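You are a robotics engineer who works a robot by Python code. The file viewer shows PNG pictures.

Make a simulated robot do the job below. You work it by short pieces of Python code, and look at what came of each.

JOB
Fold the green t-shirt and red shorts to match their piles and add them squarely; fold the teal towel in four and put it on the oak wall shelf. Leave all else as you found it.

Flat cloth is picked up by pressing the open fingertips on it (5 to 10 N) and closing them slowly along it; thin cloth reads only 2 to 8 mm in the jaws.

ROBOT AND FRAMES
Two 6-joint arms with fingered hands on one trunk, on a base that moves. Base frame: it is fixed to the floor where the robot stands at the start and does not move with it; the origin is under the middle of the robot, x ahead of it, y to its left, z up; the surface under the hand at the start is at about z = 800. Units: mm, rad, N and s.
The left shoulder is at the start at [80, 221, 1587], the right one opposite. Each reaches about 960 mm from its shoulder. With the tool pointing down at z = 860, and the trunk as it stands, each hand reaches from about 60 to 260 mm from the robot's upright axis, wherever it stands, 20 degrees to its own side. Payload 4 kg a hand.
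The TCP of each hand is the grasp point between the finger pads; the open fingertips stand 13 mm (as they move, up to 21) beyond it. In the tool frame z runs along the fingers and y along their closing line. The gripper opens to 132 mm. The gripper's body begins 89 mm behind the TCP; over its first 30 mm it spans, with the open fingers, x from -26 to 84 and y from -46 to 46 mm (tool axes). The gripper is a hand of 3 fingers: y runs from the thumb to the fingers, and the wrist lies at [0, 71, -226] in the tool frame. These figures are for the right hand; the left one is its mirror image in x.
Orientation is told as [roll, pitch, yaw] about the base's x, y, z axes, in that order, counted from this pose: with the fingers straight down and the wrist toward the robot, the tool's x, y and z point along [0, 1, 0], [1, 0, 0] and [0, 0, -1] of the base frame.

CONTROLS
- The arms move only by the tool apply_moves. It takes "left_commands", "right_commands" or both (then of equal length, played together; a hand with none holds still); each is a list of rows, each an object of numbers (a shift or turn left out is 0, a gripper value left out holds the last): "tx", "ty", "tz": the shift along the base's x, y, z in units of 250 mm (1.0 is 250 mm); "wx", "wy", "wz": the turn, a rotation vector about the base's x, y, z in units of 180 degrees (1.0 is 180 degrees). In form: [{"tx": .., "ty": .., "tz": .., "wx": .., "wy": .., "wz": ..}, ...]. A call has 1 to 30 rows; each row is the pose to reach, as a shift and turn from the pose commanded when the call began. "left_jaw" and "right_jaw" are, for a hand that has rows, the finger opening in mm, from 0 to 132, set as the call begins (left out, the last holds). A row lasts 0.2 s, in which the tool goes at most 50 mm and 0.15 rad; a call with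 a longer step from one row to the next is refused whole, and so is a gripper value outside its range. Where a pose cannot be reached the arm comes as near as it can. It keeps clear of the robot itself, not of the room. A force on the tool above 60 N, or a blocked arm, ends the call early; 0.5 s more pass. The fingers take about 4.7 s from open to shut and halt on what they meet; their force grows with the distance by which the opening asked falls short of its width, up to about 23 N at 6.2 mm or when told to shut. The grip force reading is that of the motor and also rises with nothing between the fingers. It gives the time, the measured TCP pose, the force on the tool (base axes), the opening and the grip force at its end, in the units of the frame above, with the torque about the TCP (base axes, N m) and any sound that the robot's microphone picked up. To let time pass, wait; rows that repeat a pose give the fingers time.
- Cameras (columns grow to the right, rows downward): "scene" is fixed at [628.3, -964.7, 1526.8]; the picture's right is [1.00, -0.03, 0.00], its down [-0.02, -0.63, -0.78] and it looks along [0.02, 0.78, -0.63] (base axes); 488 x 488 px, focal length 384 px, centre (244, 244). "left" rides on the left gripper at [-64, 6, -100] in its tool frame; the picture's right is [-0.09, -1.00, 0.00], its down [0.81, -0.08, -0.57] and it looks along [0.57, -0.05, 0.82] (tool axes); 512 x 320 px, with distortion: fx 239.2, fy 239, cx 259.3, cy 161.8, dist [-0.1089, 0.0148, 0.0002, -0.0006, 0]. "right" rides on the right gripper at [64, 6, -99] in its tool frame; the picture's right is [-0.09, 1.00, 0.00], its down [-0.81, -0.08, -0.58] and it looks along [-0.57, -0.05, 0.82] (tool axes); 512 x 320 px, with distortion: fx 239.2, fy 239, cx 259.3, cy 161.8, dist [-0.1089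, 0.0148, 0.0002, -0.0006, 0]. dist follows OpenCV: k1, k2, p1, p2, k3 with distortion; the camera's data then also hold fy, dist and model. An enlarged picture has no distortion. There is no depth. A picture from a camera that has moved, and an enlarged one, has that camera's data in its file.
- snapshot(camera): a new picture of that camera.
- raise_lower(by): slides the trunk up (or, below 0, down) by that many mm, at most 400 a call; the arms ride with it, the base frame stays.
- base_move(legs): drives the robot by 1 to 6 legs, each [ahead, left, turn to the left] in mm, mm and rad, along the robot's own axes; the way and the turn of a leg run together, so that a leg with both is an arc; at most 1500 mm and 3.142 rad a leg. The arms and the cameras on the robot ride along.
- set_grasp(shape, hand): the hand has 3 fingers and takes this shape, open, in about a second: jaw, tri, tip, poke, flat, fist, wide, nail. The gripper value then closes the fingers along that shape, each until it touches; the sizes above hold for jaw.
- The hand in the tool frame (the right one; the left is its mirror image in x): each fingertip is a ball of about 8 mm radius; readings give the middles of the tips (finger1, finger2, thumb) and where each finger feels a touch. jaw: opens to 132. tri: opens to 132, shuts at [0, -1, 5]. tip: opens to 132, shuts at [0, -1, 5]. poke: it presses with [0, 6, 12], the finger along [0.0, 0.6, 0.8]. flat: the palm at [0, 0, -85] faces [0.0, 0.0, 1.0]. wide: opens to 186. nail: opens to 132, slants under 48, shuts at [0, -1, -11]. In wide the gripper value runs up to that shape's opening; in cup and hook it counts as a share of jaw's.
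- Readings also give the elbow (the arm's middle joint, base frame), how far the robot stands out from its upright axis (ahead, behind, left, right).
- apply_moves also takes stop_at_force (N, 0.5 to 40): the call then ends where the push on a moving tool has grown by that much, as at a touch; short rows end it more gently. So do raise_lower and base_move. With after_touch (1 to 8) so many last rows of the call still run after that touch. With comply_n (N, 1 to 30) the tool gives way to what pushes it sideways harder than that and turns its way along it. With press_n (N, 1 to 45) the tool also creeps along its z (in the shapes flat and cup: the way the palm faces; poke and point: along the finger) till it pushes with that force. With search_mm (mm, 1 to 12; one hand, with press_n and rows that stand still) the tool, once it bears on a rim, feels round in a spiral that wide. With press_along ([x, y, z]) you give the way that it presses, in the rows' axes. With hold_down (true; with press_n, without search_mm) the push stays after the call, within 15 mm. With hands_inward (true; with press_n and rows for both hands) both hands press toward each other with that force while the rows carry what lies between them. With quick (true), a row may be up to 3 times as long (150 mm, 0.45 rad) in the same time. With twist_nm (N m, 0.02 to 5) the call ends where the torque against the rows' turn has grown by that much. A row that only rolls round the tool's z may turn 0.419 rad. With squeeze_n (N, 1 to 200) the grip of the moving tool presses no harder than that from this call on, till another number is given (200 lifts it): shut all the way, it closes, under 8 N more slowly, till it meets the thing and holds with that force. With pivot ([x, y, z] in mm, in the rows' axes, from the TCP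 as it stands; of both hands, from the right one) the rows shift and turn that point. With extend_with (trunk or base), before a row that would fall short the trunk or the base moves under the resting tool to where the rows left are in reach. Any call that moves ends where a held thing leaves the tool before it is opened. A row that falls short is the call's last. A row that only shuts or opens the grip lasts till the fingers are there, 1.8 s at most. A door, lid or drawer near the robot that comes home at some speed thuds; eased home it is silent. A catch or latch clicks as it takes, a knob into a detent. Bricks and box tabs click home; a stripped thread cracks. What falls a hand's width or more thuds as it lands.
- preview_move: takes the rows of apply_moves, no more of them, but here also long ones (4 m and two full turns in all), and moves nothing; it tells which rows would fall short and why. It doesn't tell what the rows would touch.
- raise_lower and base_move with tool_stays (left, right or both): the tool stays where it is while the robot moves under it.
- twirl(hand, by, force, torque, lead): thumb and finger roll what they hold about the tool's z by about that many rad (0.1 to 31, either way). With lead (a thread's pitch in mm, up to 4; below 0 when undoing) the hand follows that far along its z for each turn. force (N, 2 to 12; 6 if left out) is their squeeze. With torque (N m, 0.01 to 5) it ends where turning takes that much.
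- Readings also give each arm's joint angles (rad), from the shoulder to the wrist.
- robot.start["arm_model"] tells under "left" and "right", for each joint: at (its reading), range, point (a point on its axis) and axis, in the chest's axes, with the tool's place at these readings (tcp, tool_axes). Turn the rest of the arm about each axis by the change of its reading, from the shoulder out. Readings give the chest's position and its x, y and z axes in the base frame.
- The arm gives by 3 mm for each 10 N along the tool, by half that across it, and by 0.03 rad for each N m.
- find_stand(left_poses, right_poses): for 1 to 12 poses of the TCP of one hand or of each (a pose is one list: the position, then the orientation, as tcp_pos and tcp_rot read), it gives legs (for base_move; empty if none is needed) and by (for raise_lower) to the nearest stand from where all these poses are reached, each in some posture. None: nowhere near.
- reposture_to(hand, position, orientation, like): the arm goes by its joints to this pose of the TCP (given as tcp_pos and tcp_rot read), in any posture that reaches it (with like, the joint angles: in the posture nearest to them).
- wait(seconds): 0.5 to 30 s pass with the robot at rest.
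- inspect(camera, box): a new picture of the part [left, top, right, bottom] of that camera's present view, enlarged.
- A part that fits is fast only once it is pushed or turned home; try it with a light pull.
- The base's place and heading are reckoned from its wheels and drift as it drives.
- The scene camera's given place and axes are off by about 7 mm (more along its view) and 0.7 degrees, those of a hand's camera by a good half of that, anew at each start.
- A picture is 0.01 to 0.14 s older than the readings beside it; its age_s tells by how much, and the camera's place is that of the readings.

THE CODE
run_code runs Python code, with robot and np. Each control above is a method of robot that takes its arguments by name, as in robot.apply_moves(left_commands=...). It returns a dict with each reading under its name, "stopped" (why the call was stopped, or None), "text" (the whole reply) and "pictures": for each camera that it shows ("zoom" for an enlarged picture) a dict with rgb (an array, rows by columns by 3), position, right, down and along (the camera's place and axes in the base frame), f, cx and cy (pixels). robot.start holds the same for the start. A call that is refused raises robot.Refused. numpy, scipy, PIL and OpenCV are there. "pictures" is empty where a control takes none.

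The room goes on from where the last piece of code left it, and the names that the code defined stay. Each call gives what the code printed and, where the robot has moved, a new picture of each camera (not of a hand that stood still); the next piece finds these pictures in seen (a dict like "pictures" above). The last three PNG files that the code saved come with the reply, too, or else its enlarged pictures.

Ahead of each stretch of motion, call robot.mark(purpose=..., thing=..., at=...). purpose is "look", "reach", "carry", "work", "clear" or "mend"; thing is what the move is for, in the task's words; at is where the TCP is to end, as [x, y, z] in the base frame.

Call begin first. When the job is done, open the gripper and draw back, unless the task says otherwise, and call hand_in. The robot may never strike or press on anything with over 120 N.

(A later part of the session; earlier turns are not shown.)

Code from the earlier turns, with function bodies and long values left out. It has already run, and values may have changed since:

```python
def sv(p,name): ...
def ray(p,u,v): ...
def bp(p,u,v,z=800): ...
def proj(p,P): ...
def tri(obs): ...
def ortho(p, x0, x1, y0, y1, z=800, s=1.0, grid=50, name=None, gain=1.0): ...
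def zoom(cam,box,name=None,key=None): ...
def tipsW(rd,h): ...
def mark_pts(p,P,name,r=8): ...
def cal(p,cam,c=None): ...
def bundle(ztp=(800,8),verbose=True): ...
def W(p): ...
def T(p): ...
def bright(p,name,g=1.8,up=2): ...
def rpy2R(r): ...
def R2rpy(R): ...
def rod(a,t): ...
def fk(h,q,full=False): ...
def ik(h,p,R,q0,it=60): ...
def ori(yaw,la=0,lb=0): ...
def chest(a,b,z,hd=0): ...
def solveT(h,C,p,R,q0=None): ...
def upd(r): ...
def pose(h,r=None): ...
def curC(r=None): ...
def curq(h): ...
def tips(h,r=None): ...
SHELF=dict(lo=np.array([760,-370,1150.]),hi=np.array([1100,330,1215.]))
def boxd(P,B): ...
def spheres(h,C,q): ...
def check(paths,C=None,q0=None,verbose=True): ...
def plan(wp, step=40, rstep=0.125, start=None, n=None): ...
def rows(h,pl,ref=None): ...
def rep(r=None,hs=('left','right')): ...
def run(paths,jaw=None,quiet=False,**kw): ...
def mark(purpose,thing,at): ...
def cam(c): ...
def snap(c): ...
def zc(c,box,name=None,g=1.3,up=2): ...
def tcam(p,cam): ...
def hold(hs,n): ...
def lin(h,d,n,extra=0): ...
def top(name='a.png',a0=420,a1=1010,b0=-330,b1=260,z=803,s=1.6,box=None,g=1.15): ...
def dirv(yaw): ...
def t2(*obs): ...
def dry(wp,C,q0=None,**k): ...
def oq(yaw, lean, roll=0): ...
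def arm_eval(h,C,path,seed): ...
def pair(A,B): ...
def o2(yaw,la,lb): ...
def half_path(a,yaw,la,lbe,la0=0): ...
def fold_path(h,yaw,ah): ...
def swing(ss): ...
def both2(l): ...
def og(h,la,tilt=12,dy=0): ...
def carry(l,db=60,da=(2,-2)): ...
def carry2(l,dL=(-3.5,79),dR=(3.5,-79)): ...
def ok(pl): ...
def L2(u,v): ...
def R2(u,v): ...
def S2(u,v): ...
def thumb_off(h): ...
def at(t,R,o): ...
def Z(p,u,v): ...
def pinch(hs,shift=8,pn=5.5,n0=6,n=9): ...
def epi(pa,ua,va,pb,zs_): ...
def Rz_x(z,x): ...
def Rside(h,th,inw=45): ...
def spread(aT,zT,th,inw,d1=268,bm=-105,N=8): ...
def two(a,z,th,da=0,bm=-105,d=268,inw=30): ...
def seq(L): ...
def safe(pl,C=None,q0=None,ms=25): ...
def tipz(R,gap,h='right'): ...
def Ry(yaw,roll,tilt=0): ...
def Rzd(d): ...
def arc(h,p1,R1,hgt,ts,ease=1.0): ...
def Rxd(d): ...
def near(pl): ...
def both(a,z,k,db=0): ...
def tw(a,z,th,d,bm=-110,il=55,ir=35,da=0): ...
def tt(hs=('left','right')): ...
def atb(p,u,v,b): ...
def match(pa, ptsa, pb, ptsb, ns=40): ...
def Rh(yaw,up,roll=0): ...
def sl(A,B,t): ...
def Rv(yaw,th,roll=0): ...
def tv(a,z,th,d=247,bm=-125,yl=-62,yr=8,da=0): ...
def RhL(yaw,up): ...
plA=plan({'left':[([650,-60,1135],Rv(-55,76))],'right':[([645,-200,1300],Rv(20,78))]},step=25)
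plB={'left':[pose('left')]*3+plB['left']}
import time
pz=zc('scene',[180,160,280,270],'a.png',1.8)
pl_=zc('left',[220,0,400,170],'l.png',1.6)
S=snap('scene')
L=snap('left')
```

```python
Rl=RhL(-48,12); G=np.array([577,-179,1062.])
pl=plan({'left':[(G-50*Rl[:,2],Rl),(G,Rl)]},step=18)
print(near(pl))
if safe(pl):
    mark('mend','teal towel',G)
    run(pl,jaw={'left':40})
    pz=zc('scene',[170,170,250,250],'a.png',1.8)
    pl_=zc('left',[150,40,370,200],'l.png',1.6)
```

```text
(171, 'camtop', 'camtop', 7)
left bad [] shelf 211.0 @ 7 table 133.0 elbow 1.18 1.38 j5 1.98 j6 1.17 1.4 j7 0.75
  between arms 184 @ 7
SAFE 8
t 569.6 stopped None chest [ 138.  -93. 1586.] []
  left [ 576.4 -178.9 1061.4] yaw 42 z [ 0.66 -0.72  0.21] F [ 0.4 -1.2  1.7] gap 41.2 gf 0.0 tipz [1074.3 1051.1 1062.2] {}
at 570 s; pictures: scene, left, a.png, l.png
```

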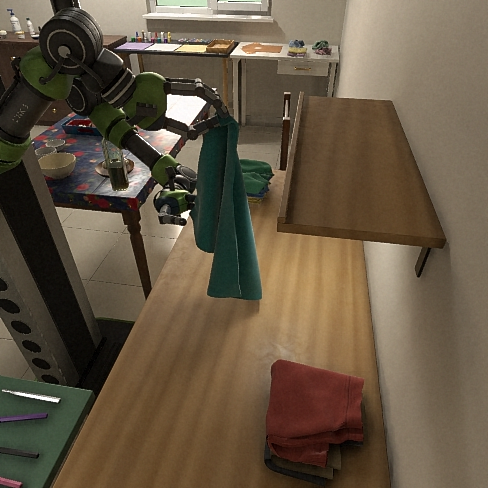

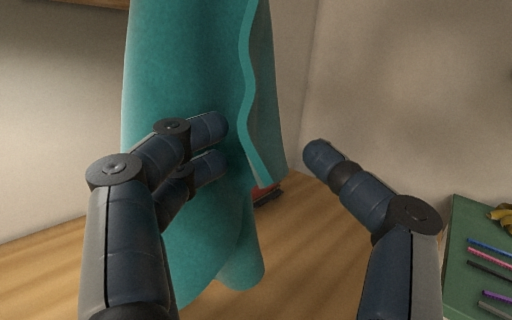

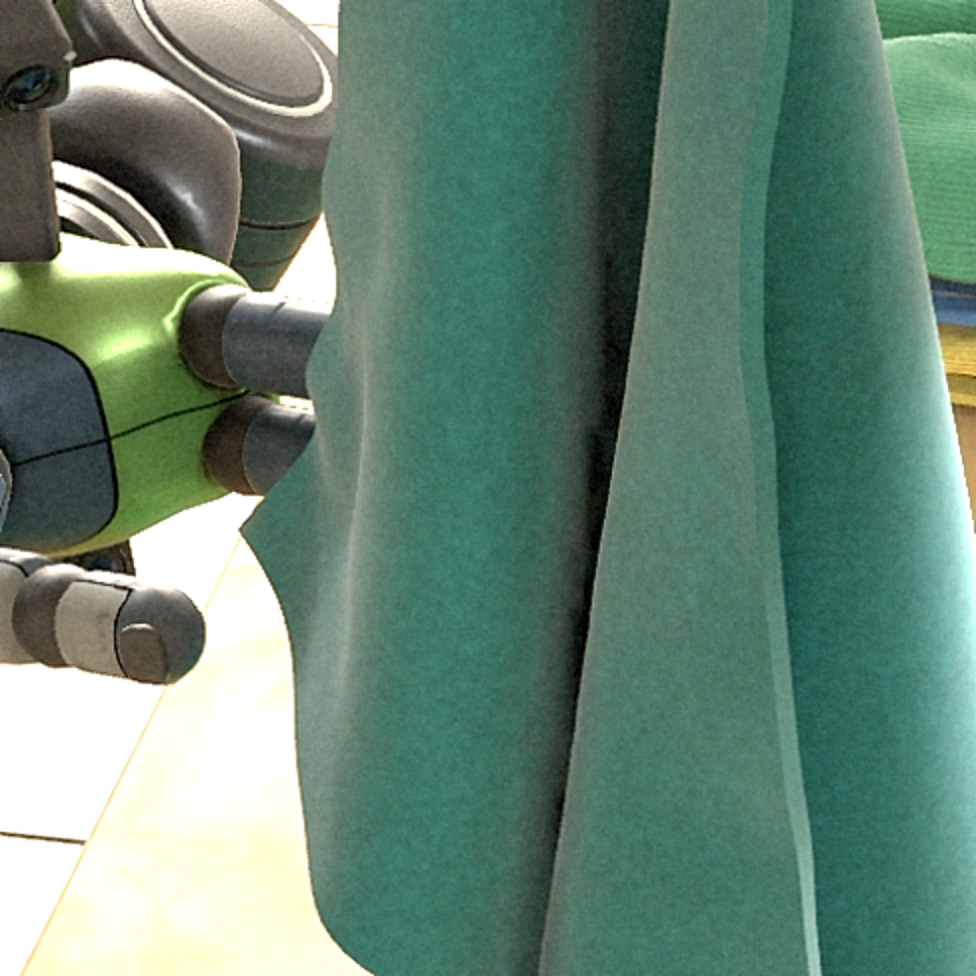

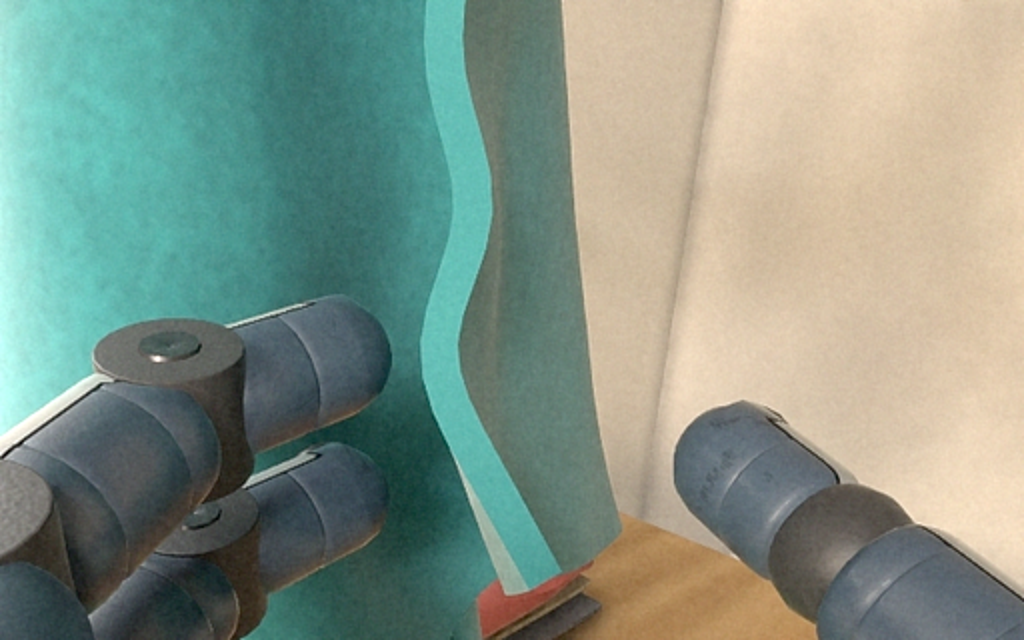

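```python
X,e=tri([Z(pz,242,528),Z(pl_,545,582)]); p,R=pose('left'); print(X,e,R.T@(X-p))
X,e=tri([Z(pz,308,385),Z(pl_,440,350)]); print(X,e,R.T@(X-p))
print(proj(pz,np.array(tips('left')))*2, proj(pl_,np.array(tips('left')))*2)
print(tri([Z(pz,160,636),Z(pl_,735,462)]),tips('left')[2])
```

```text
[ 562.4 -162.5 1058.3] [1.4, 1.4] [ -1.42154641   0.72049665 -21.71917243]
[ 574.3 -154.9 1083.8] [2.2, 2.2] [-25.9081488   14.58899359 -14.12370693]
[[424.3159598  471.29194465]
 [454.26689068 593.00262037]
 [138.31369587 631.964355  ]] [[327.32718065 362.6610825 ]
 [323.77763936 508.33488164]
 [745.94517014 480.29869302]]
(array([ 560.5, -202.9, 1063.3]), [0.6, 0.6]) [ 556.62213651 -200.64231648 1062.15567678]
at 570 s; pictures: none, as the robot has not moved
```

```python
p,R=pose('left')
pl={'left':[(p+(np.array([0,0,4.])+R[:,1]*2)*min(1,(i+1)/3),R) for i in range(8)]}
run(pl,jaw={'left':0}); tt()
pz=zc('scene',[170,170,250,250],'a.png',1.8)
pl_=zc('left',[150,40,370,200],'l.png',1.6)
```

```text
t 574.3 stopped None chest [ 138.  -93. 1586.] []
  left [ 578.5 -177.8 1065. ] yaw 42 z [ 0.66 -0.72  0.21] F [ 1.1 -0.8  1.1] gap 0.0 gf 0.0 tipz [1078.2 1054.9 1066. ] {}
left tips tool [[-12.3, 7.7, 5.7], [11.6, 6.3, 6.3], [0.1, -8.5, 5.3]]
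right tips tool [[11.4, 4.2, 6.6], [-11.7, 4.0, 6.6], [-0.0, -9.6, 4.7]]
at 575 s; pictures: scene, left, a.png, l.png
```

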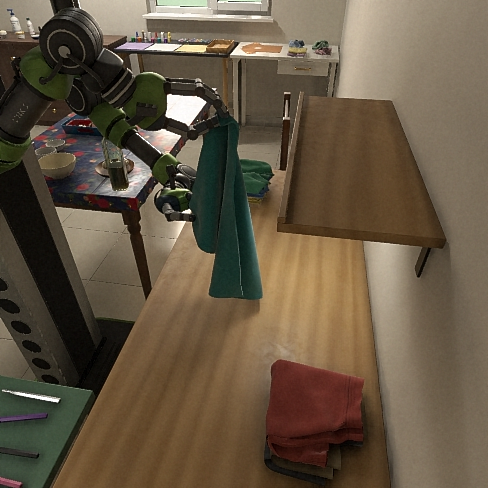

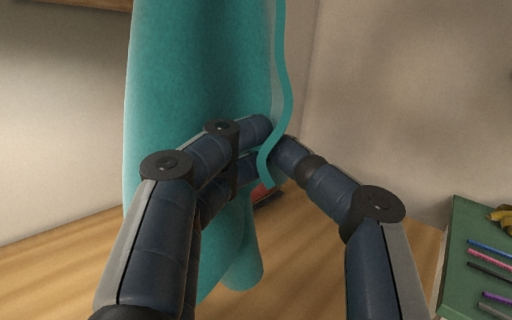

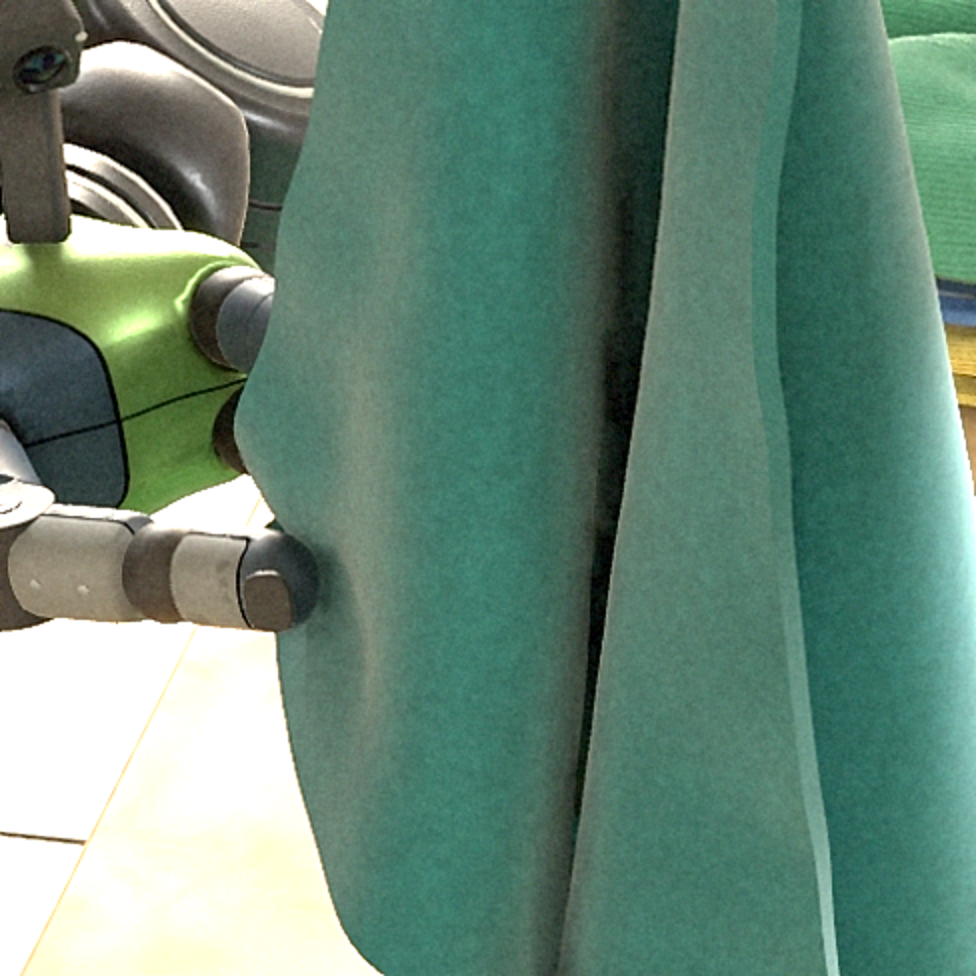

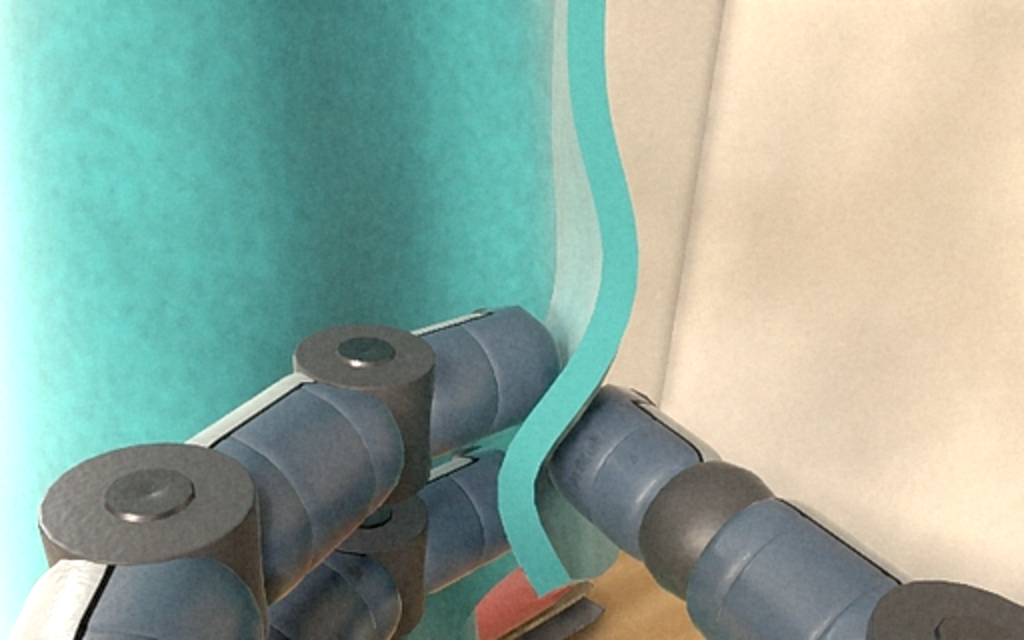

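```python
e=tv(610,1275,80,d=243,bm=-110,yl=-28,yr=8)
st={h:pose(h) for h in ('left','right')}
mid={'left':(np.array([590,-52,1125.]),sl(st['left'][1],e['left'][1],.5)),'right':(np.array([630,-218,1290.]),sl(st['right'][1],e['right'][1],.5))}
pl=plan(seq([mid,e]),step=25)
pl={h:[st[h]]*2+pl[h] for h in pl}
print(near(pl),np.round([np.linalg.norm(a[0]-b[0]) for a,b in zip(pl['left'],pl['right'])]))
if safe(pl):
    mark('work','teal towel',e['left'][0])
    run(pl); tt()
    time.sleep(1.5)
    ps=zc('scene',[140,80,360,300],'a.png',1.4)
```

```text
(96, 'camtop', 'camtop', 16) [244. 244. 244. 242. 241. 240. 239. 238. 238. 237. 236. 234. 234. 234.
 236. 240. 243.]
left bad [] shelf 155.0 @ 14 table 146.0 elbow 1.19 2.52 j5 1.89 j6 1.31 1.52 j7 0.68
right bad [] shelf 141.0 @ 0 table 336.0 elbow 2.52 2.56 j5 0.12 j6 1.46 1.66 j7 0.14
  between arms 126 @ 16
['right hand would fall short: row 13, 14, 15, 16, 17 (row 13: joint 3 at its end (1 is at the shoulder); short by 5.0 mm and 0.017 rad; no clear posture reaches the last pose from here; it does with the base -71.0 mm ahead and 71.0 to the left; it does with the tool turned by [0.052, 0.0, 0.262] rad about the base axes; with extend_with the robot looks for a place from which the rows are in reach)']
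NOT SAFE 17
at 575 s; pictures: scene
```

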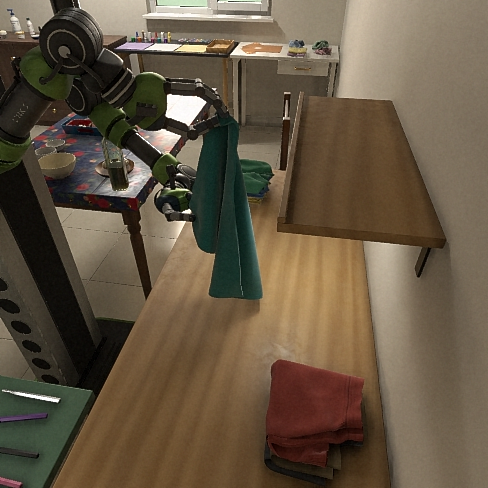

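```python
e=tv(635,1268,80,d=243,bm=-110,yl=-28,yr=14)
mid={'left':(np.array([600,-52,1125.]),sl(st['left'][1],e['left'][1],.5)),'right':(np.array([640,-218,1287.]),sl(st['right'][1],e['right'][1],.5))}
pl=plan(seq([mid,e]),step=25)
pl={h:[st[h]]*2+pl[h] for h in pl}
print(near(pl),np.round([np.linalg.norm(a[0]-b[0]) for a,b in zip(pl['left'],pl['right'])]))
if safe(pl):
    mark('work','teal towel',e['left'][0])
    run(pl); tt()
    time.sleep(1.5)
    ps=zc('scene',[140,80,360,300],'a.png',1.4)
```

```text
(108, 'camtop', 'camtop', 16) [244. 244. 243. 241. 239. 238. 237. 236. 236. 235. 234. 233. 233. 234.
 236. 240. 243.]
left bad [] shelf 133.0 @ 14 table 146.0 elbow 1.19 2.45 j5 1.89 j6 1.31 1.52 j7 0.68
right bad [] shelf 137.0 @ 16 table 336.0 elbow 2.5 2.52 j5 0.12 j6 1.46 1.66 j7 0.14
  between arms 138 @ 16
SAFE 17
t 578.5 stopped None chest [ 138.  -93. 1586.] []
  left [ 634.6   12.1 1269.1] yaw -28 z [ 0.87 -0.47 -0.18] F [ 0.5 -0.   0.6] gap 0.0 gf 22.8 tipz [1272.1 1272.4 1261.7] {}
  right [ 634.6 -231.4 1268.2] yaw 15 z [ 0.96  0.24 -0.17] F [ 2.2 -0.4 -0.1] gap 0.0 gf 22.6 tipz [1271.1 1271.  1257.9] {}
left tips tool [[-12.0, 4.0, 5.5], [11.5, 4.6, 6.6], [-0.7, -6.8, 4.0]]
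right tips tool [[11.4, 4.2, 6.6], [-11.7, 4.0, 6.6], [-0.0, -9.6, 4.7]]
at 580 s; pictures: scene, right, left, a.png
```

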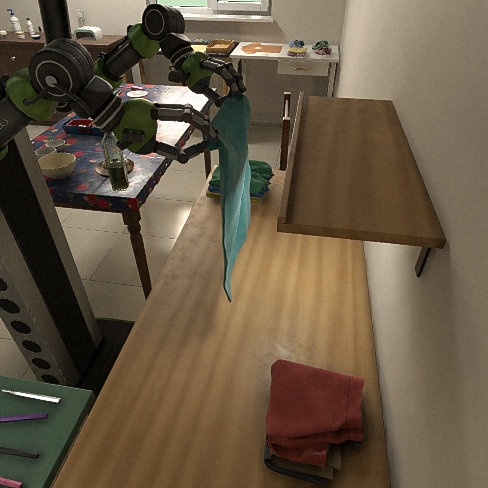

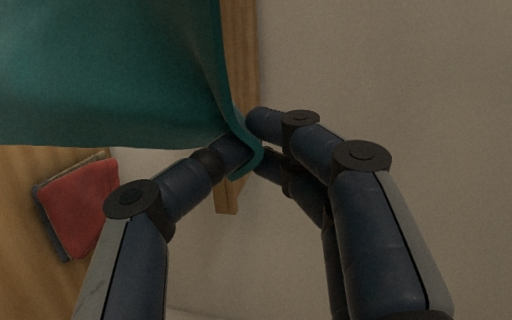

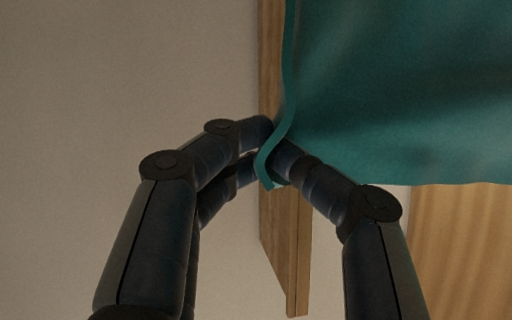

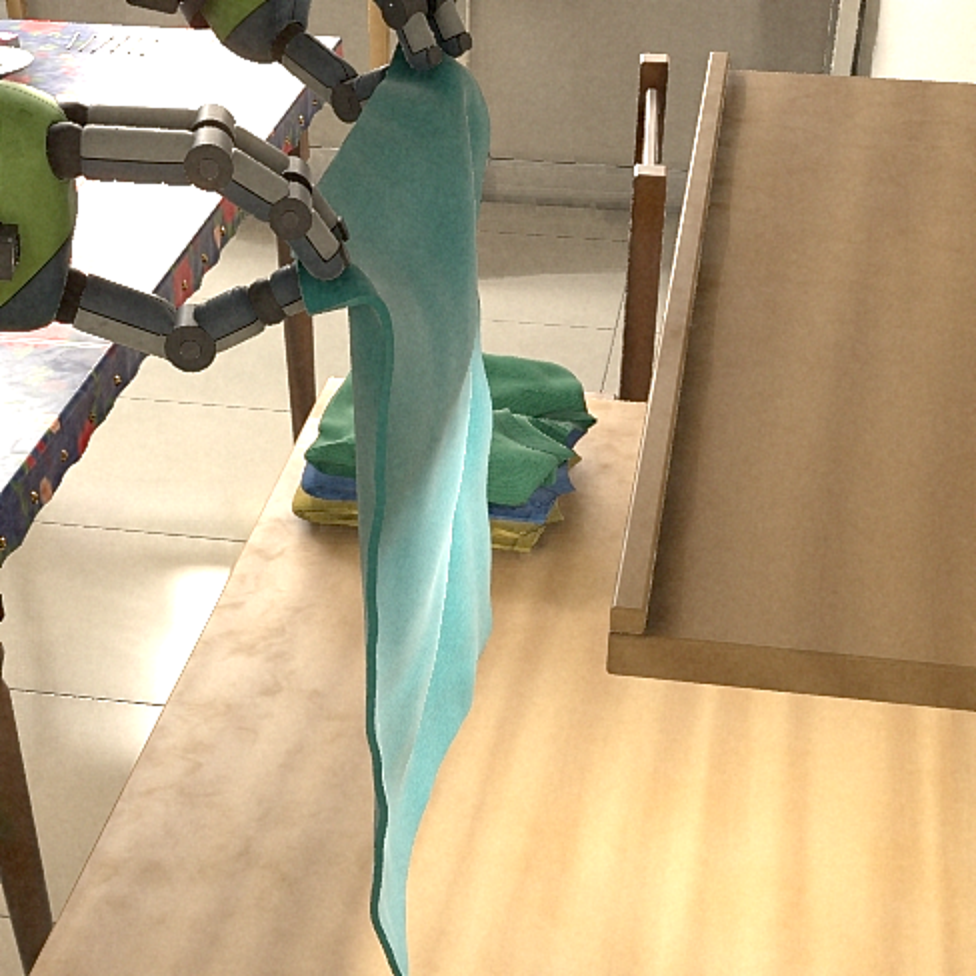

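```python
ps=zc('scene',[190,200,300,310],'a.png',1.3)
```

```text
at 583 s; pictures: a.png
```

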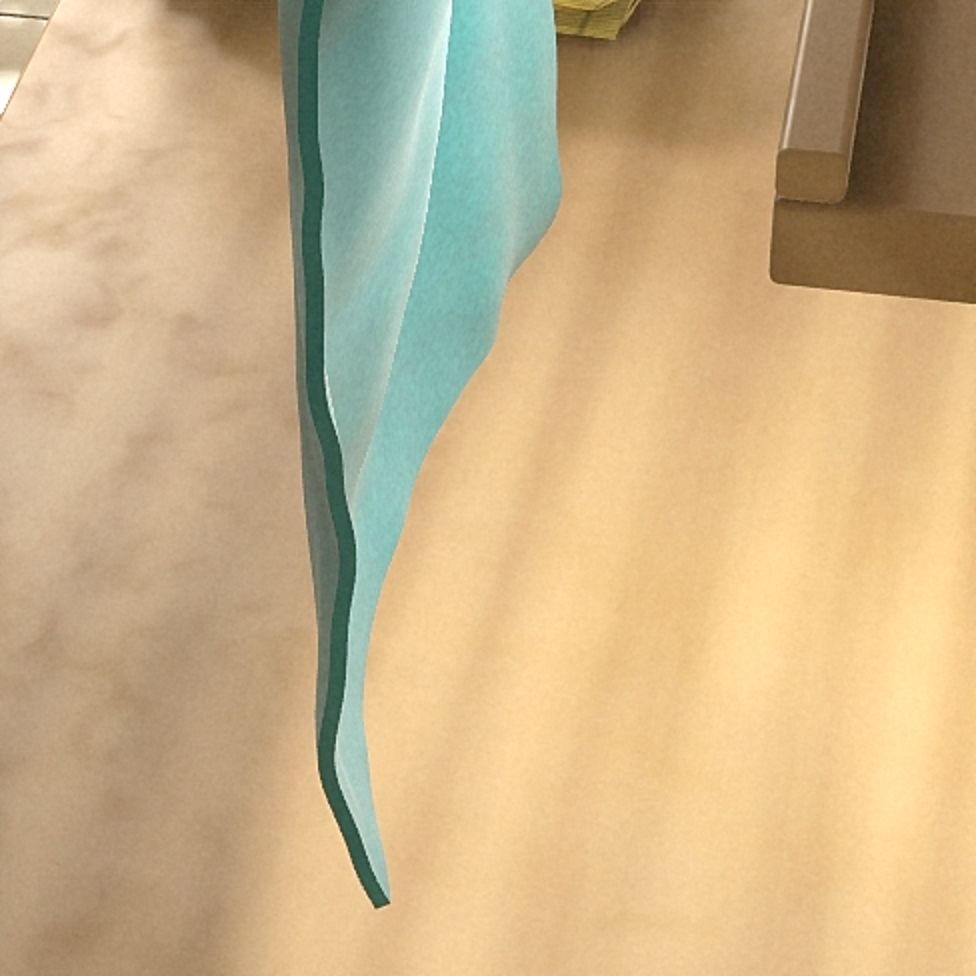

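```python
print([atb(ps,382,906,b).round(0).tolist() for b in (-270,-250,-230,-210)])
print([atb(ps,562,195,b).round(0).tolist() for b in (0,20,40,60)])
pr=snap('right');L=snap('left')
# side edges: right cam points on BC, matched to scene
S2=zc('scene',[140,80,360,300])
rp=(pr,)
for u,v in [(5,146),(100,148),(170,146)]:
    best=min(((tri([(pr,u,v),Z(S2,x,y)])) for x,y in np.concatenate([np.linspace([385,320],[380,520],60),np.linspace([380,520],[372,720],60),np.linspace([372,720],[380,900],60)])),key=lambda r:r[1][0]); print(best)
```

```text
[[677.0, -270.0, 912.0], [672.0, -250.0, 890.0], [668.0, -230.0, 868.0], [664.0, -210.0, 846.0]]
[[681.0, 0.0, 935.0], [678.0, 20.0, 921.0], [675.0, 40.0, 907.0], [673.0, 60.0, 892.0]]
(array([ 654.5, -237.9, 1034.9]), [0.1, 0.1])
(array([ 661.3, -240.6, 1140.5]), [0.2, 0.2])
(array([ 664.7, -239.5, 1199.1]), [0.1, 0.1])
at 583 s; pictures: 809_zoom.png
```

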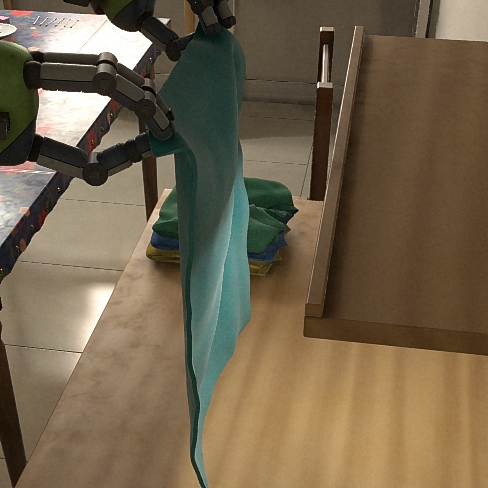

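```python
PH=28; M0=np.array([560,-100.])
def tu(s,z,th,d=244,ph=None,yl=-30,yr=8,t=0,M=None):
    ph=PH if ph is None else ph; M=M0 if M is None else M
    u=np.array([np.cos(np.radians(ph)),np.sin(np.radians(ph))]); v=np.array([-u[1],u[0]]); c=M+s*u+t*v
    return {'left':(np.r_[c+v*d/2,z],Rv(ph+yl,th)),'right':(np.r_[c-v*d/2,z],Rv(ph+yr,th))}
W1=[tu(75,1235,82)]
W2=[tu(-25,1205,82),tu(30,1160,80),tu(120,1075,76),tu(200,995,72)]
W3=[tu(120,965,66),tu(55,905,60),tu(17,830,55)]
p1=plan(seq(W1)); print(near(p1)); safe(p1); q=check(p1,verbose=False)
s1={h:p1[h][-1] for h in p1}; p2=plan(seq(W2),start=s1); q2=check(p2,None,q)
s2={h:p2[h][-1] for h in p2}; p3=plan(seq(W3),start=s2); q3=check(p3,None,q2)
allp={h:p1[h]+p2[h]+p3[h] for h in p1}; print(len(allp['left'])); print(ok(allp))
for w in W1+W2+W3: print(w['left'][0].round(),w['right'][0].round())
```

```text
(98, 'camtop', 'camtop', 2)
left bad [] shelf 144.0 @ 0 table 343.0 elbow 2.47 2.51 j5 0.33 j6 1.28 1.48 j7 0.46
right bad [] shelf 77.0 @ 4 table 335.0 elbow 2.23 2.46 j5 0.38 j6 1.42 1.45 j7 0.52
  between arms 128 @ 2
SAFE 5
left bad [] shelf 173.0 @ 9 table 180.0 elbow 1.7 2.52 j5 0.65 j6 0.88 1.46 j7 1.08
right bad [] shelf 63.0 @ 11 table 180.0 elbow 1.25 2.36 j5 0.51 j6 0.92 1.42 j7 0.75
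  between arms 129 @ 11
left bad [] shelf 197.0 @ 0 table 44.0 elbow 1.38 1.75 j5 0.19 j6 0.84 0.95 j7 0.67
right bad [] shelf 79.0 @ 0 table 44.0 elbow 1.15 1.43 j5 0.27 j6 0.87 1.03 j7 0.64
  between arms 119 @ 7
25
True
[ 569.   43. 1235.] [ 683. -173. 1235.]
[ 481.   -4. 1205.] [ 595. -219. 1205.]
[ 529.   22. 1160.] [ 644. -194. 1160.]
[ 609.   64. 1075.] [ 723. -151. 1075.]
[679. 102. 995.] [ 794. -114.  995.]
[609.  64. 965.] [ 723. -151.  965.]
[551.  34. 905.] [ 666. -182.  905.]
[518.  16. 830.] [ 632. -200.  830.]
at 583 s; pictures: scene
```

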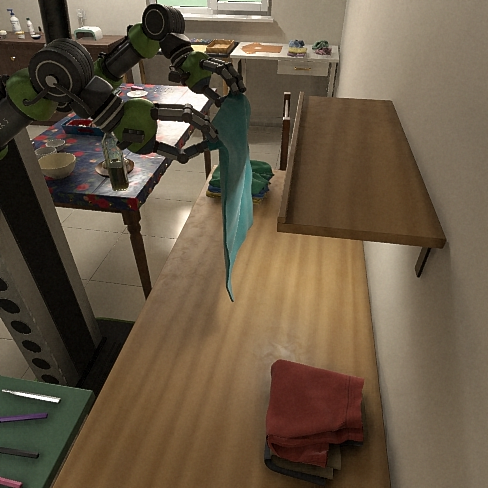

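```python
def uv(ph=None):
    ph=PH if ph is None else ph
    u=np.array([np.cos(np.radians(ph)),np.sin(np.radians(ph)),0]); return u,np.array([-u[1],u[0],0])
u,v=uv(); M3=np.r_[M0,0]
def P(s,t,z): return M3+s*u+t*v+[0,0,z]
for cz,ca,cb in [(1450,138,-93),(1380,138,-93),(1300,138,-93)]:
  for rl,rr in [(25,-10),(30,0)]:
    C=chest(ca,cb,cz)
    a0={'left':(P(185,-130,820),Ry(-62,-rl,0)),'right':(P(22,-130,820),Ry(-62,-rr,0))}
    print(cz,rl,rr,a0['left'][1][:,2].round(2),a0['right'][1][:,2].round(2))
    mid={'left':(P(185,0,945),Rv(-62-15,30)),'right':(P(22,0,945),Rv(-62+20,30))}
    end={'left':(P(185,125,840),Rv(-62-20,48)),'right':(P(22,125,840),Rv(-62+30,48))}
    pa=plan(seq([a0]),start={h:(s3,R3) for h,(s3,R3) in {h:p3[h][-1] for h in p3}.items()})
    qa=check(pa,C,q3,verbose=False)
    pb=plan(seq([mid,end]),start=a0); check(pb,C,qa); print(near(pb))
```

```text
1450 25 -10 [-0.37 -0.2  -0.91] [ 0.15  0.08 -0.98]
left bad [(0, np.float64(0.37)), (1, np.float64(0.21)), (3, np.float64(2.76)), (4, np.float64(2.3)), (5, np.float64(2.18)), (6, np.float64(2.06)), (7, np.float64(1.98)), (8, np.float64(1.9)), (9, np.float64(1.81)), (10, np.float64(1.7)), (11, np.float64(1.64))] shelf -72.0 @ 6 table 55.0 elbow 0.03 1.04 j5 1.57 j6 1.42 1.96 j7 3.0
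right bad [(5, np.float64(0.01))] shelf 89.0 @ 1 table 65.0 elbow 1.37 1.85 j5 0.66 j6 1.56 1.96 j7 1.66
  between arms -16 @ 10
(-21, 'camtop', 'camtop', 5)
1450 30 0 [-0.44 -0.23 -0.87] [ 0.  0. -1.]
left bad [(0, np.float64(0.38)), (1, np.float64(0.22)), (2, np.float64(0.07)), (3, np.float64(2.92)), (4, np.float64(2.27)), (5, np.float64(2.2)), (6, np.float64(2.08)), (7, np.float64(2.0)), (8, np.float64(1.91)), (9, np.float64(1.82)), (10, np.float64(1.7)), (11, np.float64(1.64))] shelf -72.0 @ 5 table 55.0 elbow 0.03 1.03 j5 2.14 j6 1.42 1.96 j7 3.0
right bad [(3, np.float64(0.01)), (4, np.float64(0.03)), (5, np.float64(0.03)), (6, np.float64(0.01))] shelf 64.0 @ 1 table 65.0 elbow 1.37 1.83 j5 0.63 j6 1.56 1.96 j7 1.66
  between arms -15 @ 10
(-22, 'camtop', 'camtop', 6)
1380 25 -10 [-0.37 -0.2  -0.91] [ 0.15  0.08 -0.98]
left bad [(0, np.float64(0.22)), (1, np.float64(0.07)), (2, np.float64(2.83)), (3, np.float64(2.38)), (4, np.float64(2.2)), (5, np.float64(2.92)), (6, np.float64(4.59)), (7, np.float64(1.96)), (8, np.float64(1.9)), (9, np.float64(1.82)), (10, np.float64(1.72)), (11, np.float64(1.68))] shelf -72.0 @ 3 table 55.0 elbow 0.03 1.24 j5 2.22 j6 0.41 1.96 j7 3.0
right bad [(1, np.float64(0.02)), (2, np.float64(0.11)), (3, np.float64(0.18)), (4, np.float64(0.24)), (5, np.float64(0.28)), (6, np.float64(0.28)), (7, np.float64(0.21)), (8, np.float64(0.1))] shelf 89.0 @ 1 table 65.0 elbow 1.58 1.99 j5 0.7 j6 1.77 1.96 j7 1.63
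  between arms -45 @ 11
(-21, 'camtop', 'camtop', 5)
1380 30 0 [-0.44 -0.23 -0.87] [ 0.  0. -1.]
left bad [(0, np.float64(0.25)), (1, np.float64(0.1)), (2, np.float64(0.13)), (3, np.float64(0.29)), (4, np.float64(0.32)), (5, np.float64(0.28)), (6, np.float64(0.2)), (7, np.float64(0.16)), (8, np.float64(0.07))] shelf -68.0 @ 4 table 65.0 elbow 0.53 1.72 j5 0.23 j6 1.77 1.96 j7 1.6
right bad [(0, np.float64(0.05)), (1, np.float64(0.14)), (2, np.float64(0.21)), (3, np.float64(0.26)), (4, np.float64(0.29)), (5, np.float64(0.3)), (6, np.float64(0.29)), (7, np.float64(0.22)), (8, np.float64(0.11))] shelf 63.0 @ 1 table 65.0 elbow 1.58 1.97 j5 0.67 j6 1.77 1.96 j7 1.63
  between arms -19 @ 11
(-22, 'camtop', 'camtop', 6)
1300 25 -10 [-0.37 -0.2  -0.91] [ 0.15  0.08 -0.98]
left bad [(0, np.float64(0.23)), (1, np.float64(2.71)), (2, np.float64(2.38)), (3, np.float64(2.28)), (4, np.float64(2.17)), (5, np.float64(2.06)), (6, np.float64(1.99)), (7, np.float64(1.94)), (8, np.float64(1.89)), (9, np.float64(1.83)), (10, np.float64(1.75)), (11, np.float64(1.71))] shelf -72.0 @ 1 table 55.0 elbow 0.03 1.39 j5 2.32 j6 1.8 1.96 j7 3.0
right bad [(0, np.float64(0.16)), (1, np.float64(0.28)), (2, np.float64(0.39)), (3, np.float64(0.49)), (4, np.float64(0.58)), (5, np.float64(0.64)), (6, np.float64(0.66)), (7, np.float64(0.57)), (8, np.float64(0.44)), (9, np.float64(0.28)), (10, np.float64(0.11)), (11, np.float64(0.03))] shelf 87.0 @ 1 table 63.0 elbow 1.77 2.13 j5 0.77 j6 1.96 1.96 j7 1.64
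  between arms -28 @ 11
(-21, 'camtop', 'camtop', 5)
1300 30 0 [-0.44 -0.23 -0.87] [ 0.  0. -1.]
left bad [(0, np.float64(0.2)), (1, np.float64(0.26)), (2, np.float64(0.49)), (3, np.float64(0.59)), (4, np.float64(0.62)), (5, np.float64(0.58)), (6, np.float64(0.51)), (7, np.float64(0.47)), (8, np.float64(0.38)), (9, np.float64(0.25)), (10, np.float64(0.1)), (11, np.float64(0.03))] shelf -72.0 @ 4 table 65.0 elbow 0.24 1.86 j5 0.28 j6 1.96 1.96 j7 1.57
right bad [(0, np.float64(0.29)), (1, np.float64(0.39)), (2, np.float64(0.49)), (3, np.float64(0.57)), (4, np.float64(0.63)), (5, np.float64(0.67)), (6, np.float64(0.67)), (7, np.float64(0.59)), (8, np.float64(0.45)), (9, np.float64(0.29)), (10, np.float64(0.11)), (11, np.float64(0.03))] shelf 59.0 @ 1 table 65.0 elbow 1.77 2.11 j5 0.76 j6 1.96 1.96 j7 1.69
  between arms -43 @ 6
(-22, 'camtop', 'camtop', 6)
at 583 s; pictures: none, as the robot has not moved
```

```python
import itertools
def iksolve(h,C,p,R,seeds):
    best=None
    for q in seeds:
        q2,e=ik(h,C[1].T@(p-C[0]),C[1].T@R,np.array(q))
        if best is None or e<best[1]: best=(q2,e)
        if e<1e-3: break
    return best
def evalseq(C,L,q0):
    # L list of {h:(p,R)}
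    q={h:np.array(q0[h]) for h in q0}; worst=0; shel=1e9; ba=1e9; nr=1e9
    for w in L:
        sp={}
        for h in w:
            q[h],e=ik(h,C[1].T@(w[h][0]-C[0]),C[1].T@w[h][1],q[h]); worst=max(worst,e)
            s=spheres(h,C,q[h]); sp[h]=s; shel=min(shel,(boxd(s[:,:3],SHELF)-s[:,3]).min())
        a,b=sp['left'],sp['right']; ba=min(ba,(np.linalg.norm(a[:,None,:3]-b[None,:,:3],axis=-1)-a[:,None,3]-b[None,:,3]).min())
        nr=min(nr,near({h:[w[h]] for h in w})[0])
        if worst>0.02: break
    return round(worst,3),round(shel),round(ba),nr
t0=time.time(); res=[]
for ph,m in [(28,(535,-40)),(40,(555,-30)),(45,(560,-60))]:
    u,v=uv(ph); M3=np.r_[m,0]
    for cz in (1380,1450,1520):
      for (dyl,rl,dyr,rr) in [(0,-20,0,25),(-20,-10,-20,15),(20,-10,20,15),(0,0,0,40)]:
        C=chest(138,-93,cz); y0=ph-90
        a0={'left':(P(183,-128,820),Ry(y0+dyl,rl,0)),'right':(P(22,-128,820),Ry(y0+dyr,rr,0))}
        end={'left':(P(183,125,840),Rv(y0-25,45)),'right':(P(22,125,840),Rv(y0+40,45))}
        L=[a0]
        for t in (0.25,0.5,0.75,1):
            L.append({h:(a0[h][0]+(end[h][0]-a0[h][0])*(1-np.cos(np.pi*t))/2+[0,0,105*np.sin(np.pi*t)],sl(a0[h][1],end[h][1],min(1,t*1.6))) for h in a0})
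        r=evalseq(C,L,q3); print(ph,m,cz,(dyl,rl,dyr,rr),r)
print(time.time()-t0)
```

```text
28 (535, -40) 1380 (0, -20, 0, 25) (np.float64(0.147), 53, 43, 34)
28 (535, -40) 1380 (-20, -10, -20, 15) (np.float64(0.043), 50, 30, 21)
28 (535, -40) 1380 (20, -10, 20, 15) (np.float64(0.069), 54, 21, 21)
28 (535, -40) 1380 (0, 0, 0, 40) (np.float64(0.177), -25, 43, 27)
28 (535, -40) 1450 (0, -20, 0, 25) (np.float64(0.319), 32, 39, 34)
28 (535, -40) 1450 (-20, -10, -20, 15) (np.float64(0.193), 40, 28, 21)
28 (535, -40) 1450 (20, -10, 20, 15) (np.float64(0.218), 35, 2, 21)
28 (535, -40) 1450 (0, 0, 0, 40) (np.float64(0.15), 46, 41, 37)
28 (535, -40) 1520 (0, -20, 0, 25) (np.float64(0.484), 5, 53, 34)
28 (535, -40) 1520 (-20, -10, -20, 15) (np.float64(0.353), 17, 44, 21)
28 (535, -40) 1520 (20, -10, 20, 15) (np.float64(0.382), 10, 11, 21)
28 (535, -40) 1520 (0, 0, 0, 40) (np.float64(0.294), 23, 32, 37)
40 (555, -30) 1380 (0, -20, 0, 25) (np.float64(0.143), 51, 47, 34)
40 (555, -30) 1380 (-20, -10, -20, 15) (np.float64(0.065), 55, 29, 21)
40 (555, -30) 1380 (20, -10, 20, 15) (np.float64(0.072), 54, 15, 21)
40 (555, -30) 1380 (0, 0, 0, 40) (np.float64(2.9), -28, 58, 27)
40 (555, -30) 1450 (0, -20, 0, 25) (np.float64(0.311), 31, 45, 34)
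40 (555, -30) 1450 (-20, -10, -20, 15) (np.float64(0.209), 36, 34, 21)
40 (555, -30) 1450 (20, -10, 20, 15) (np.float64(0.216), 28, 5, 21)
40 (555, -30) 1450 (0, 0, 0, 40) (np.float64(0.179), 39, 41, 37)
40 (555, -30) 1520 (0, -20, 0, 25) (np.float64(0.493), 5, 61, 34)
40 (555, -30) 1520 (-20, -10, -20, 15) (np.float64(0.376), 11, 51, 21)
40 (555, -30) 1520 (20, -10, 20, 15) (np.float64(0.388), 9, 16, 21)
40 (555, -30) 1520 (0, 0, 0, 40) (np.float64(0.318), 15, 39, 37)
45 (560, -60) 1380 (0, -20, 0, 25) (np.float64(0.152), 50, 49, 34)
45 (560, -60) 1380 (-20, -10, -20, 15) (np.float64(0.098), 53, 31, 21)
45 (560, -60) 1380 (20, -10, 20, 15) (np.float64(0.156), 52, 6, 21)
45 (560, -60) 1380 (0, 0, 0, 40) (np.float64(0.306), 53, 54, 37)
45 (560, -60) 1450 (0, -20, 0, 25) (np.float64(0.296), 26, 49, 34)
45 (560, -60) 1450 (-20, -10, -20, 15) (np.float64(0.266), 34, 39, 21)
45 (560, -60) 1450 (20, -10, 20, 15) (np.float64(0.224), 26, 8, 21)
45 (560, -60) 1450 (0, 0, 0, 40) (np.float64(0.204), 34, 43, 37)
45 (560, -60) 1520 (0, -20, 0, 25) (np.float64(0.497), 3, 71, 34)
45 (560, -60) 1520 (-20, -10, -20, 15) (np.float64(0.399), 8, 59, 21)
45 (560, -60) 1520 (20, -10, 20, 15) (np.float64(0.398), 7, 23, 21)
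45 (560, -60) 1520 (0, 0, 0, 40) (np.float64(0.345), 12, 47, 37)
0.9407706260681152
at 583 s; pictures: none, as the robot has not moved
```

```python
qn={h:curq(h) for h in ('left','right')}
for ph,aL,bL in [(45,460,0),(55,455,0),(55,455,-50),(65,450,-30),(65,450,30)]:
    u,v=uv(ph); M=np.array([aL,bL])-142*v[:2]
    for yl,yr in [(-35,0),(-45,-10)]:
        L=[tu(s,z,th,ph=ph,yl=yl,yr=yr,M=M) for s,z,th in [(20,1225,82),(-25,1205,82),(30,1160,80),(120,1075,76),(200,995,72),(120,965,66),(55,905,60),(17,830,55)]]
        r=evalseq(curC(),L,qn)
        pp=plan(seq(L[:4]),step=48,rstep=0.14)
        print(ph,aL,bL,yl,yr,r,len(pp['left']),L[4]['right'][0].round(),ok(pp))
    M3=np.r_[M,0]
    for cz in (1300,1350,1400):
      for (dyl,rl,dyr,rr) in [(0,-15,0,17),(-15,-8,-15,15),(-25,0,-25,15)]:
        C=chest(138,-93,cz); y0=ph-90
        a0={'left':(P(187,-128,820),Ry(y0+dyl,rl,0)),'right':(P(18,-128,820),Ry(y0+dyr,rr,0))}
        end={'left':(P(187,125,840),Rv(y0-20,52)),'right':(P(18,125,840),Rv(y0+30,52))}
        L=[a0]
        for t in (0.25,0.5,0.75,1):
            L.append({h:(a0[h][0]+(end[h][0]-a0[h][0])*(1-np.cos(np.pi*t))/2+[0,0,105*np.sin(np.pi*t)],sl(a0[h][1],end[h][1],min(1,t*2))) for h in a0})
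        r0=evalseq(C,L[:1],q3); r=evalseq(C,L,q3)
        if r0[0]<0.02: print('   ',cz,(dyl,rl,dyr,rr),r0,r)
```

```text
45 460 0 -35 0 (np.float64(0.0), 51, 115, 91) 12 [788. -45. 995.] True
['left hand would fall short: row 3 (row 3: joint 3 at its end (1 is at the shoulder); short by 38.0 mm and 0.122 rad; another posture of the arm reaches the last pose; with extend_with the robot looks for a place from which the rows are in reach)']
45 460 0 -45 -10 (np.float64(0.0), 71, 125, 107) 11 [788. -45. 995.] False
    1300 (-15, -8, -15, 15) (np.float64(0.004), 64, 33, 13) (np.float64(0.435), -33, 33, 5)
    1350 (-25, 0, -25, 15) (np.float64(0.0), 61, 34, 32) (np.float64(0.163), -20, 34, 9)
55 455 0 -35 0 (np.float64(0.0), 29, 79, 91) 14 [786.  12. 995.] True
['left hand would fall short: row 3, 4 (row 3: joint 3 at its end (1 is at the shoulder); short by 31.0 mm and 0.122 rad; another posture of the arm reaches the last pose; with extend_with the robot looks for a place from which the rows are in reach)']
55 455 0 -45 -10 (np.float64(0.0), 53, 116, 107) 12 [786.  12. 995.] False
    1350 (-25, 0, -25, 15) (np.float64(0.011), 61, 35, 32) (np.float64(0.235), -16, 35, 9)
55 455 -50 -35 0 (np.float64(0.029), 71, 29, 102) 14 [786. -38. 995.] True
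55 455 -50 -45 -10 (np.float64(0.0), 53, 63, 107) 12 [786. -38. 995.] True
    1350 (-25, 0, -25, 15) (np.float64(0.0), 61, 34, 32) (np.float64(0.239), -16, 34, 9)
['left hand would fall short: row 9, 10 (row 9: joint 5 at its end (1 is at the shoulder); short by 16.0 mm and 0.052 rad; another posture of the arm reaches the last pose; with extend_with the robot looks for a place from which the rows are in reach)']
65 450 -30 -35 0 (np.float64(0.109), 53, 56, 102) 15 [774.  40. 995.] False
['left hand would fall short: row 3, 4 (row 3: joint 3 at its end (1 is at the shoulder); short by 19.0 mm and 0.087 rad; another posture of the arm reaches the last pose; with extend_with the robot looks for a place from which the rows are in reach)']
65 450 -30 -45 -10 (np.float64(0.009), 40, 48, 107) 14 [774.  40. 995.] False
    1400 (-25, 0, -25, 15) (np.float64(0.0), 61, 34, 32) (np.float64(0.129), -3, 34, 9)
['left hand would fall short: row 3, 4, 5, 6 (row 3: joint 3 at its end (1 is at the shoulder); short by 9.0 mm and 0.052 rad; another posture of the arm reaches the last pose; with extend_with the robot looks for a place from which the rows are in reach)']
65 450 30 -35 0 (np.float64(0.08), 53, 71, 102) 16 [774. 100. 995.] False
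['left hand would fall short: row 3, 4, 5, 6, 7, 8 (row 3: joint 3 at its end (1 is at the shoulder); short by 14.0 mm and 0.052 rad; another posture of the arm reaches the last pose; with extend_with the robot looks for a place from which the rows are in reach)']
65 450 30 -45 -10 (np.float64(0.0), 40, 106, 107) 17 [774. 100. 995.] False
    1400 (-25, 0, -25, 15) (np.float64(0.0), 61, 34, 32) (np.float64(0.104), -3, 34, 9)
at 583 s; pictures: scene
```

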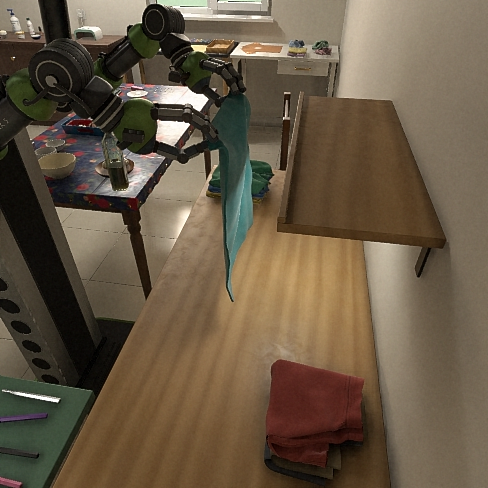

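```python
PH=42; u,v=uv(); 
for aL,bL in [(490,-30),(480,-60),(500,-70)]:
    M0=np.array([aL,bL])-142*v[:2]; M3=np.r_[M0,0]
    L=[tu(s,z,th,yl=-35,yr=0) for s,z,th in [(55,1232,82),(-25,1205,82),(30,1160,80),(120,1075,76),(200,995,72),(120,965,66),(55,905,60),(17,830,55)]]
    pp=plan(seq(L),step=48,rstep=0.14)
    print(aL,bL,evalseq(curC(),L,qn),len(pp['left']),ok(pp),L[0]['right'][0].round(),L[4]['right'][0].round())
    for cz in (1586,1520,1460):
      for (dyl,rl,dyr,rr,tl) in [(0,-17,0,17,0),(0,-17,0,17,-10)]:
        C=chest(138,-93,cz); y0=PH-90
        a0={'left':(P(187,128,820),Ry(y0+dyl,rl,tl)),'right':(P(18,128,820),Ry(y0+dyr,rr,tl))}
        print('   ',cz,tl,evalseq(C,[a0],q3))
```

```text
490 -30 (np.float64(0.0), 32, 100, 91) 23 True [ 708. -189. 1232.] [815. -92. 995.]
    1586 0 (np.float64(0.188), 57, 36, 16)
    1586 -10 (np.float64(0.072), 68, 41, 15)
    1520 0 (np.float64(0.0), 74, 48, 16)
    1520 -10 (np.float64(0.0), 74, 48, 15)
    1460 0 (np.float64(0.147), 73, 58, 16)
    1460 -10 (np.float64(0.083), 73, 53, 15)
480 -60 (np.float64(0.0), 41, 65, 91) 23 True [ 698. -219. 1232.] [ 805. -122.  995.]
    1586 0 (np.float64(0.168), 62, 38, 16)
    1586 -10 (np.float64(0.034), 10, 103, 15)
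    1520 0 (np.float64(0.0), 77, 48, 16)
    1520 -10 (np.float64(0.0), 78, 48, 15)
    1460 0 (np.float64(0.189), 75, 60, 16)
    1460 -10 (np.float64(0.115), 77, 55, 15)
500 -70 (np.float64(0.0), 23, 63, 91) 23 True [ 718. -229. 1232.] [ 825. -132.  995.]
    1586 0 (np.float64(0.22), 49, 37, 16)
    1586 -10 (np.float64(0.117), 61, 39, 15)
    1520 0 (np.float64(0.013), 71, 47, 16)
    1520 -10 (np.float64(0.0), 70, 48, 15)
    1460 0 (np.float64(0.122), 72, 55, 16)
    1460 -10 (np.float64(0.072), 70, 52, 15)
at 583 s; pictures: scene
```

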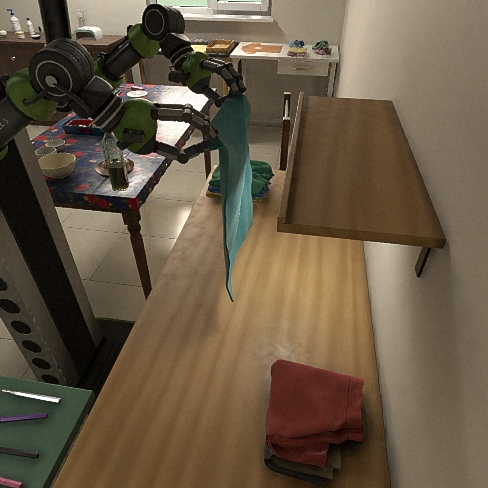

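```python
PH=40; u,v=uv(); M0=np.array([478,-38])-142*v[:2]; M3=np.r_[M0,0]
KW=dict(yl=-34,yr=2)
p1=plan(seq([tu(45,1232,82,**KW)]),step=22,rstep=0.09)
S_=[25,-10,-30,-10,25,62,98,132,162,186,198]; Z_=[1228,1218,1205,1185,1158,1128,1097,1066,1036,1010,997]; TH=np.linspace(82,73,len(S_))
p2=seq([tu(s,z,t,**KW) for s,z,t in zip(S_,Z_,TH)])
allp={h:p1[h]+p2[h] for h in p1}
print(near(allp))
if safe(allp):
    mark('work','teal towel',p2['right'][-1][0])
    run(p1); time.sleep(2.5)
    ps=zc('scene',[140,100,360,320],'a.png',1.3)
```

```text
(90, 'camtop', 'camtop', 3)
left bad [] shelf 144.0 @ 0 table 180.0 elbow 1.75 2.51 j5 0.72 j6 0.91 1.79 j7 1.25
right bad [] shelf 49.0 @ 18 table 180.0 elbow 1.2 2.48 j5 0.6 j6 0.94 1.59 j7 0.94
  between arms 87 @ 10
SAFE 19
t 585.2 stopped None chest [ 138.  -93. 1586.] []
  left [ 526.   -25.1 1231.7] yaw 5 z [ 0.99  0.1  -0.14] F [-0.4  0.9  0.3] gap 0.0 gf 22.6 tipz [1234.9 1236.8 1224.4] {}
  right [ 681.7 -211.2 1232.5] yaw 39 z [ 0.74  0.66 -0.14] F [ 2.6 -1.2  0.3] gap 0.0 gf 23.4 tipz [1235.8 1235.5 1222.3] {}
at 588 s; pictures: scene, right, left, a.png
```

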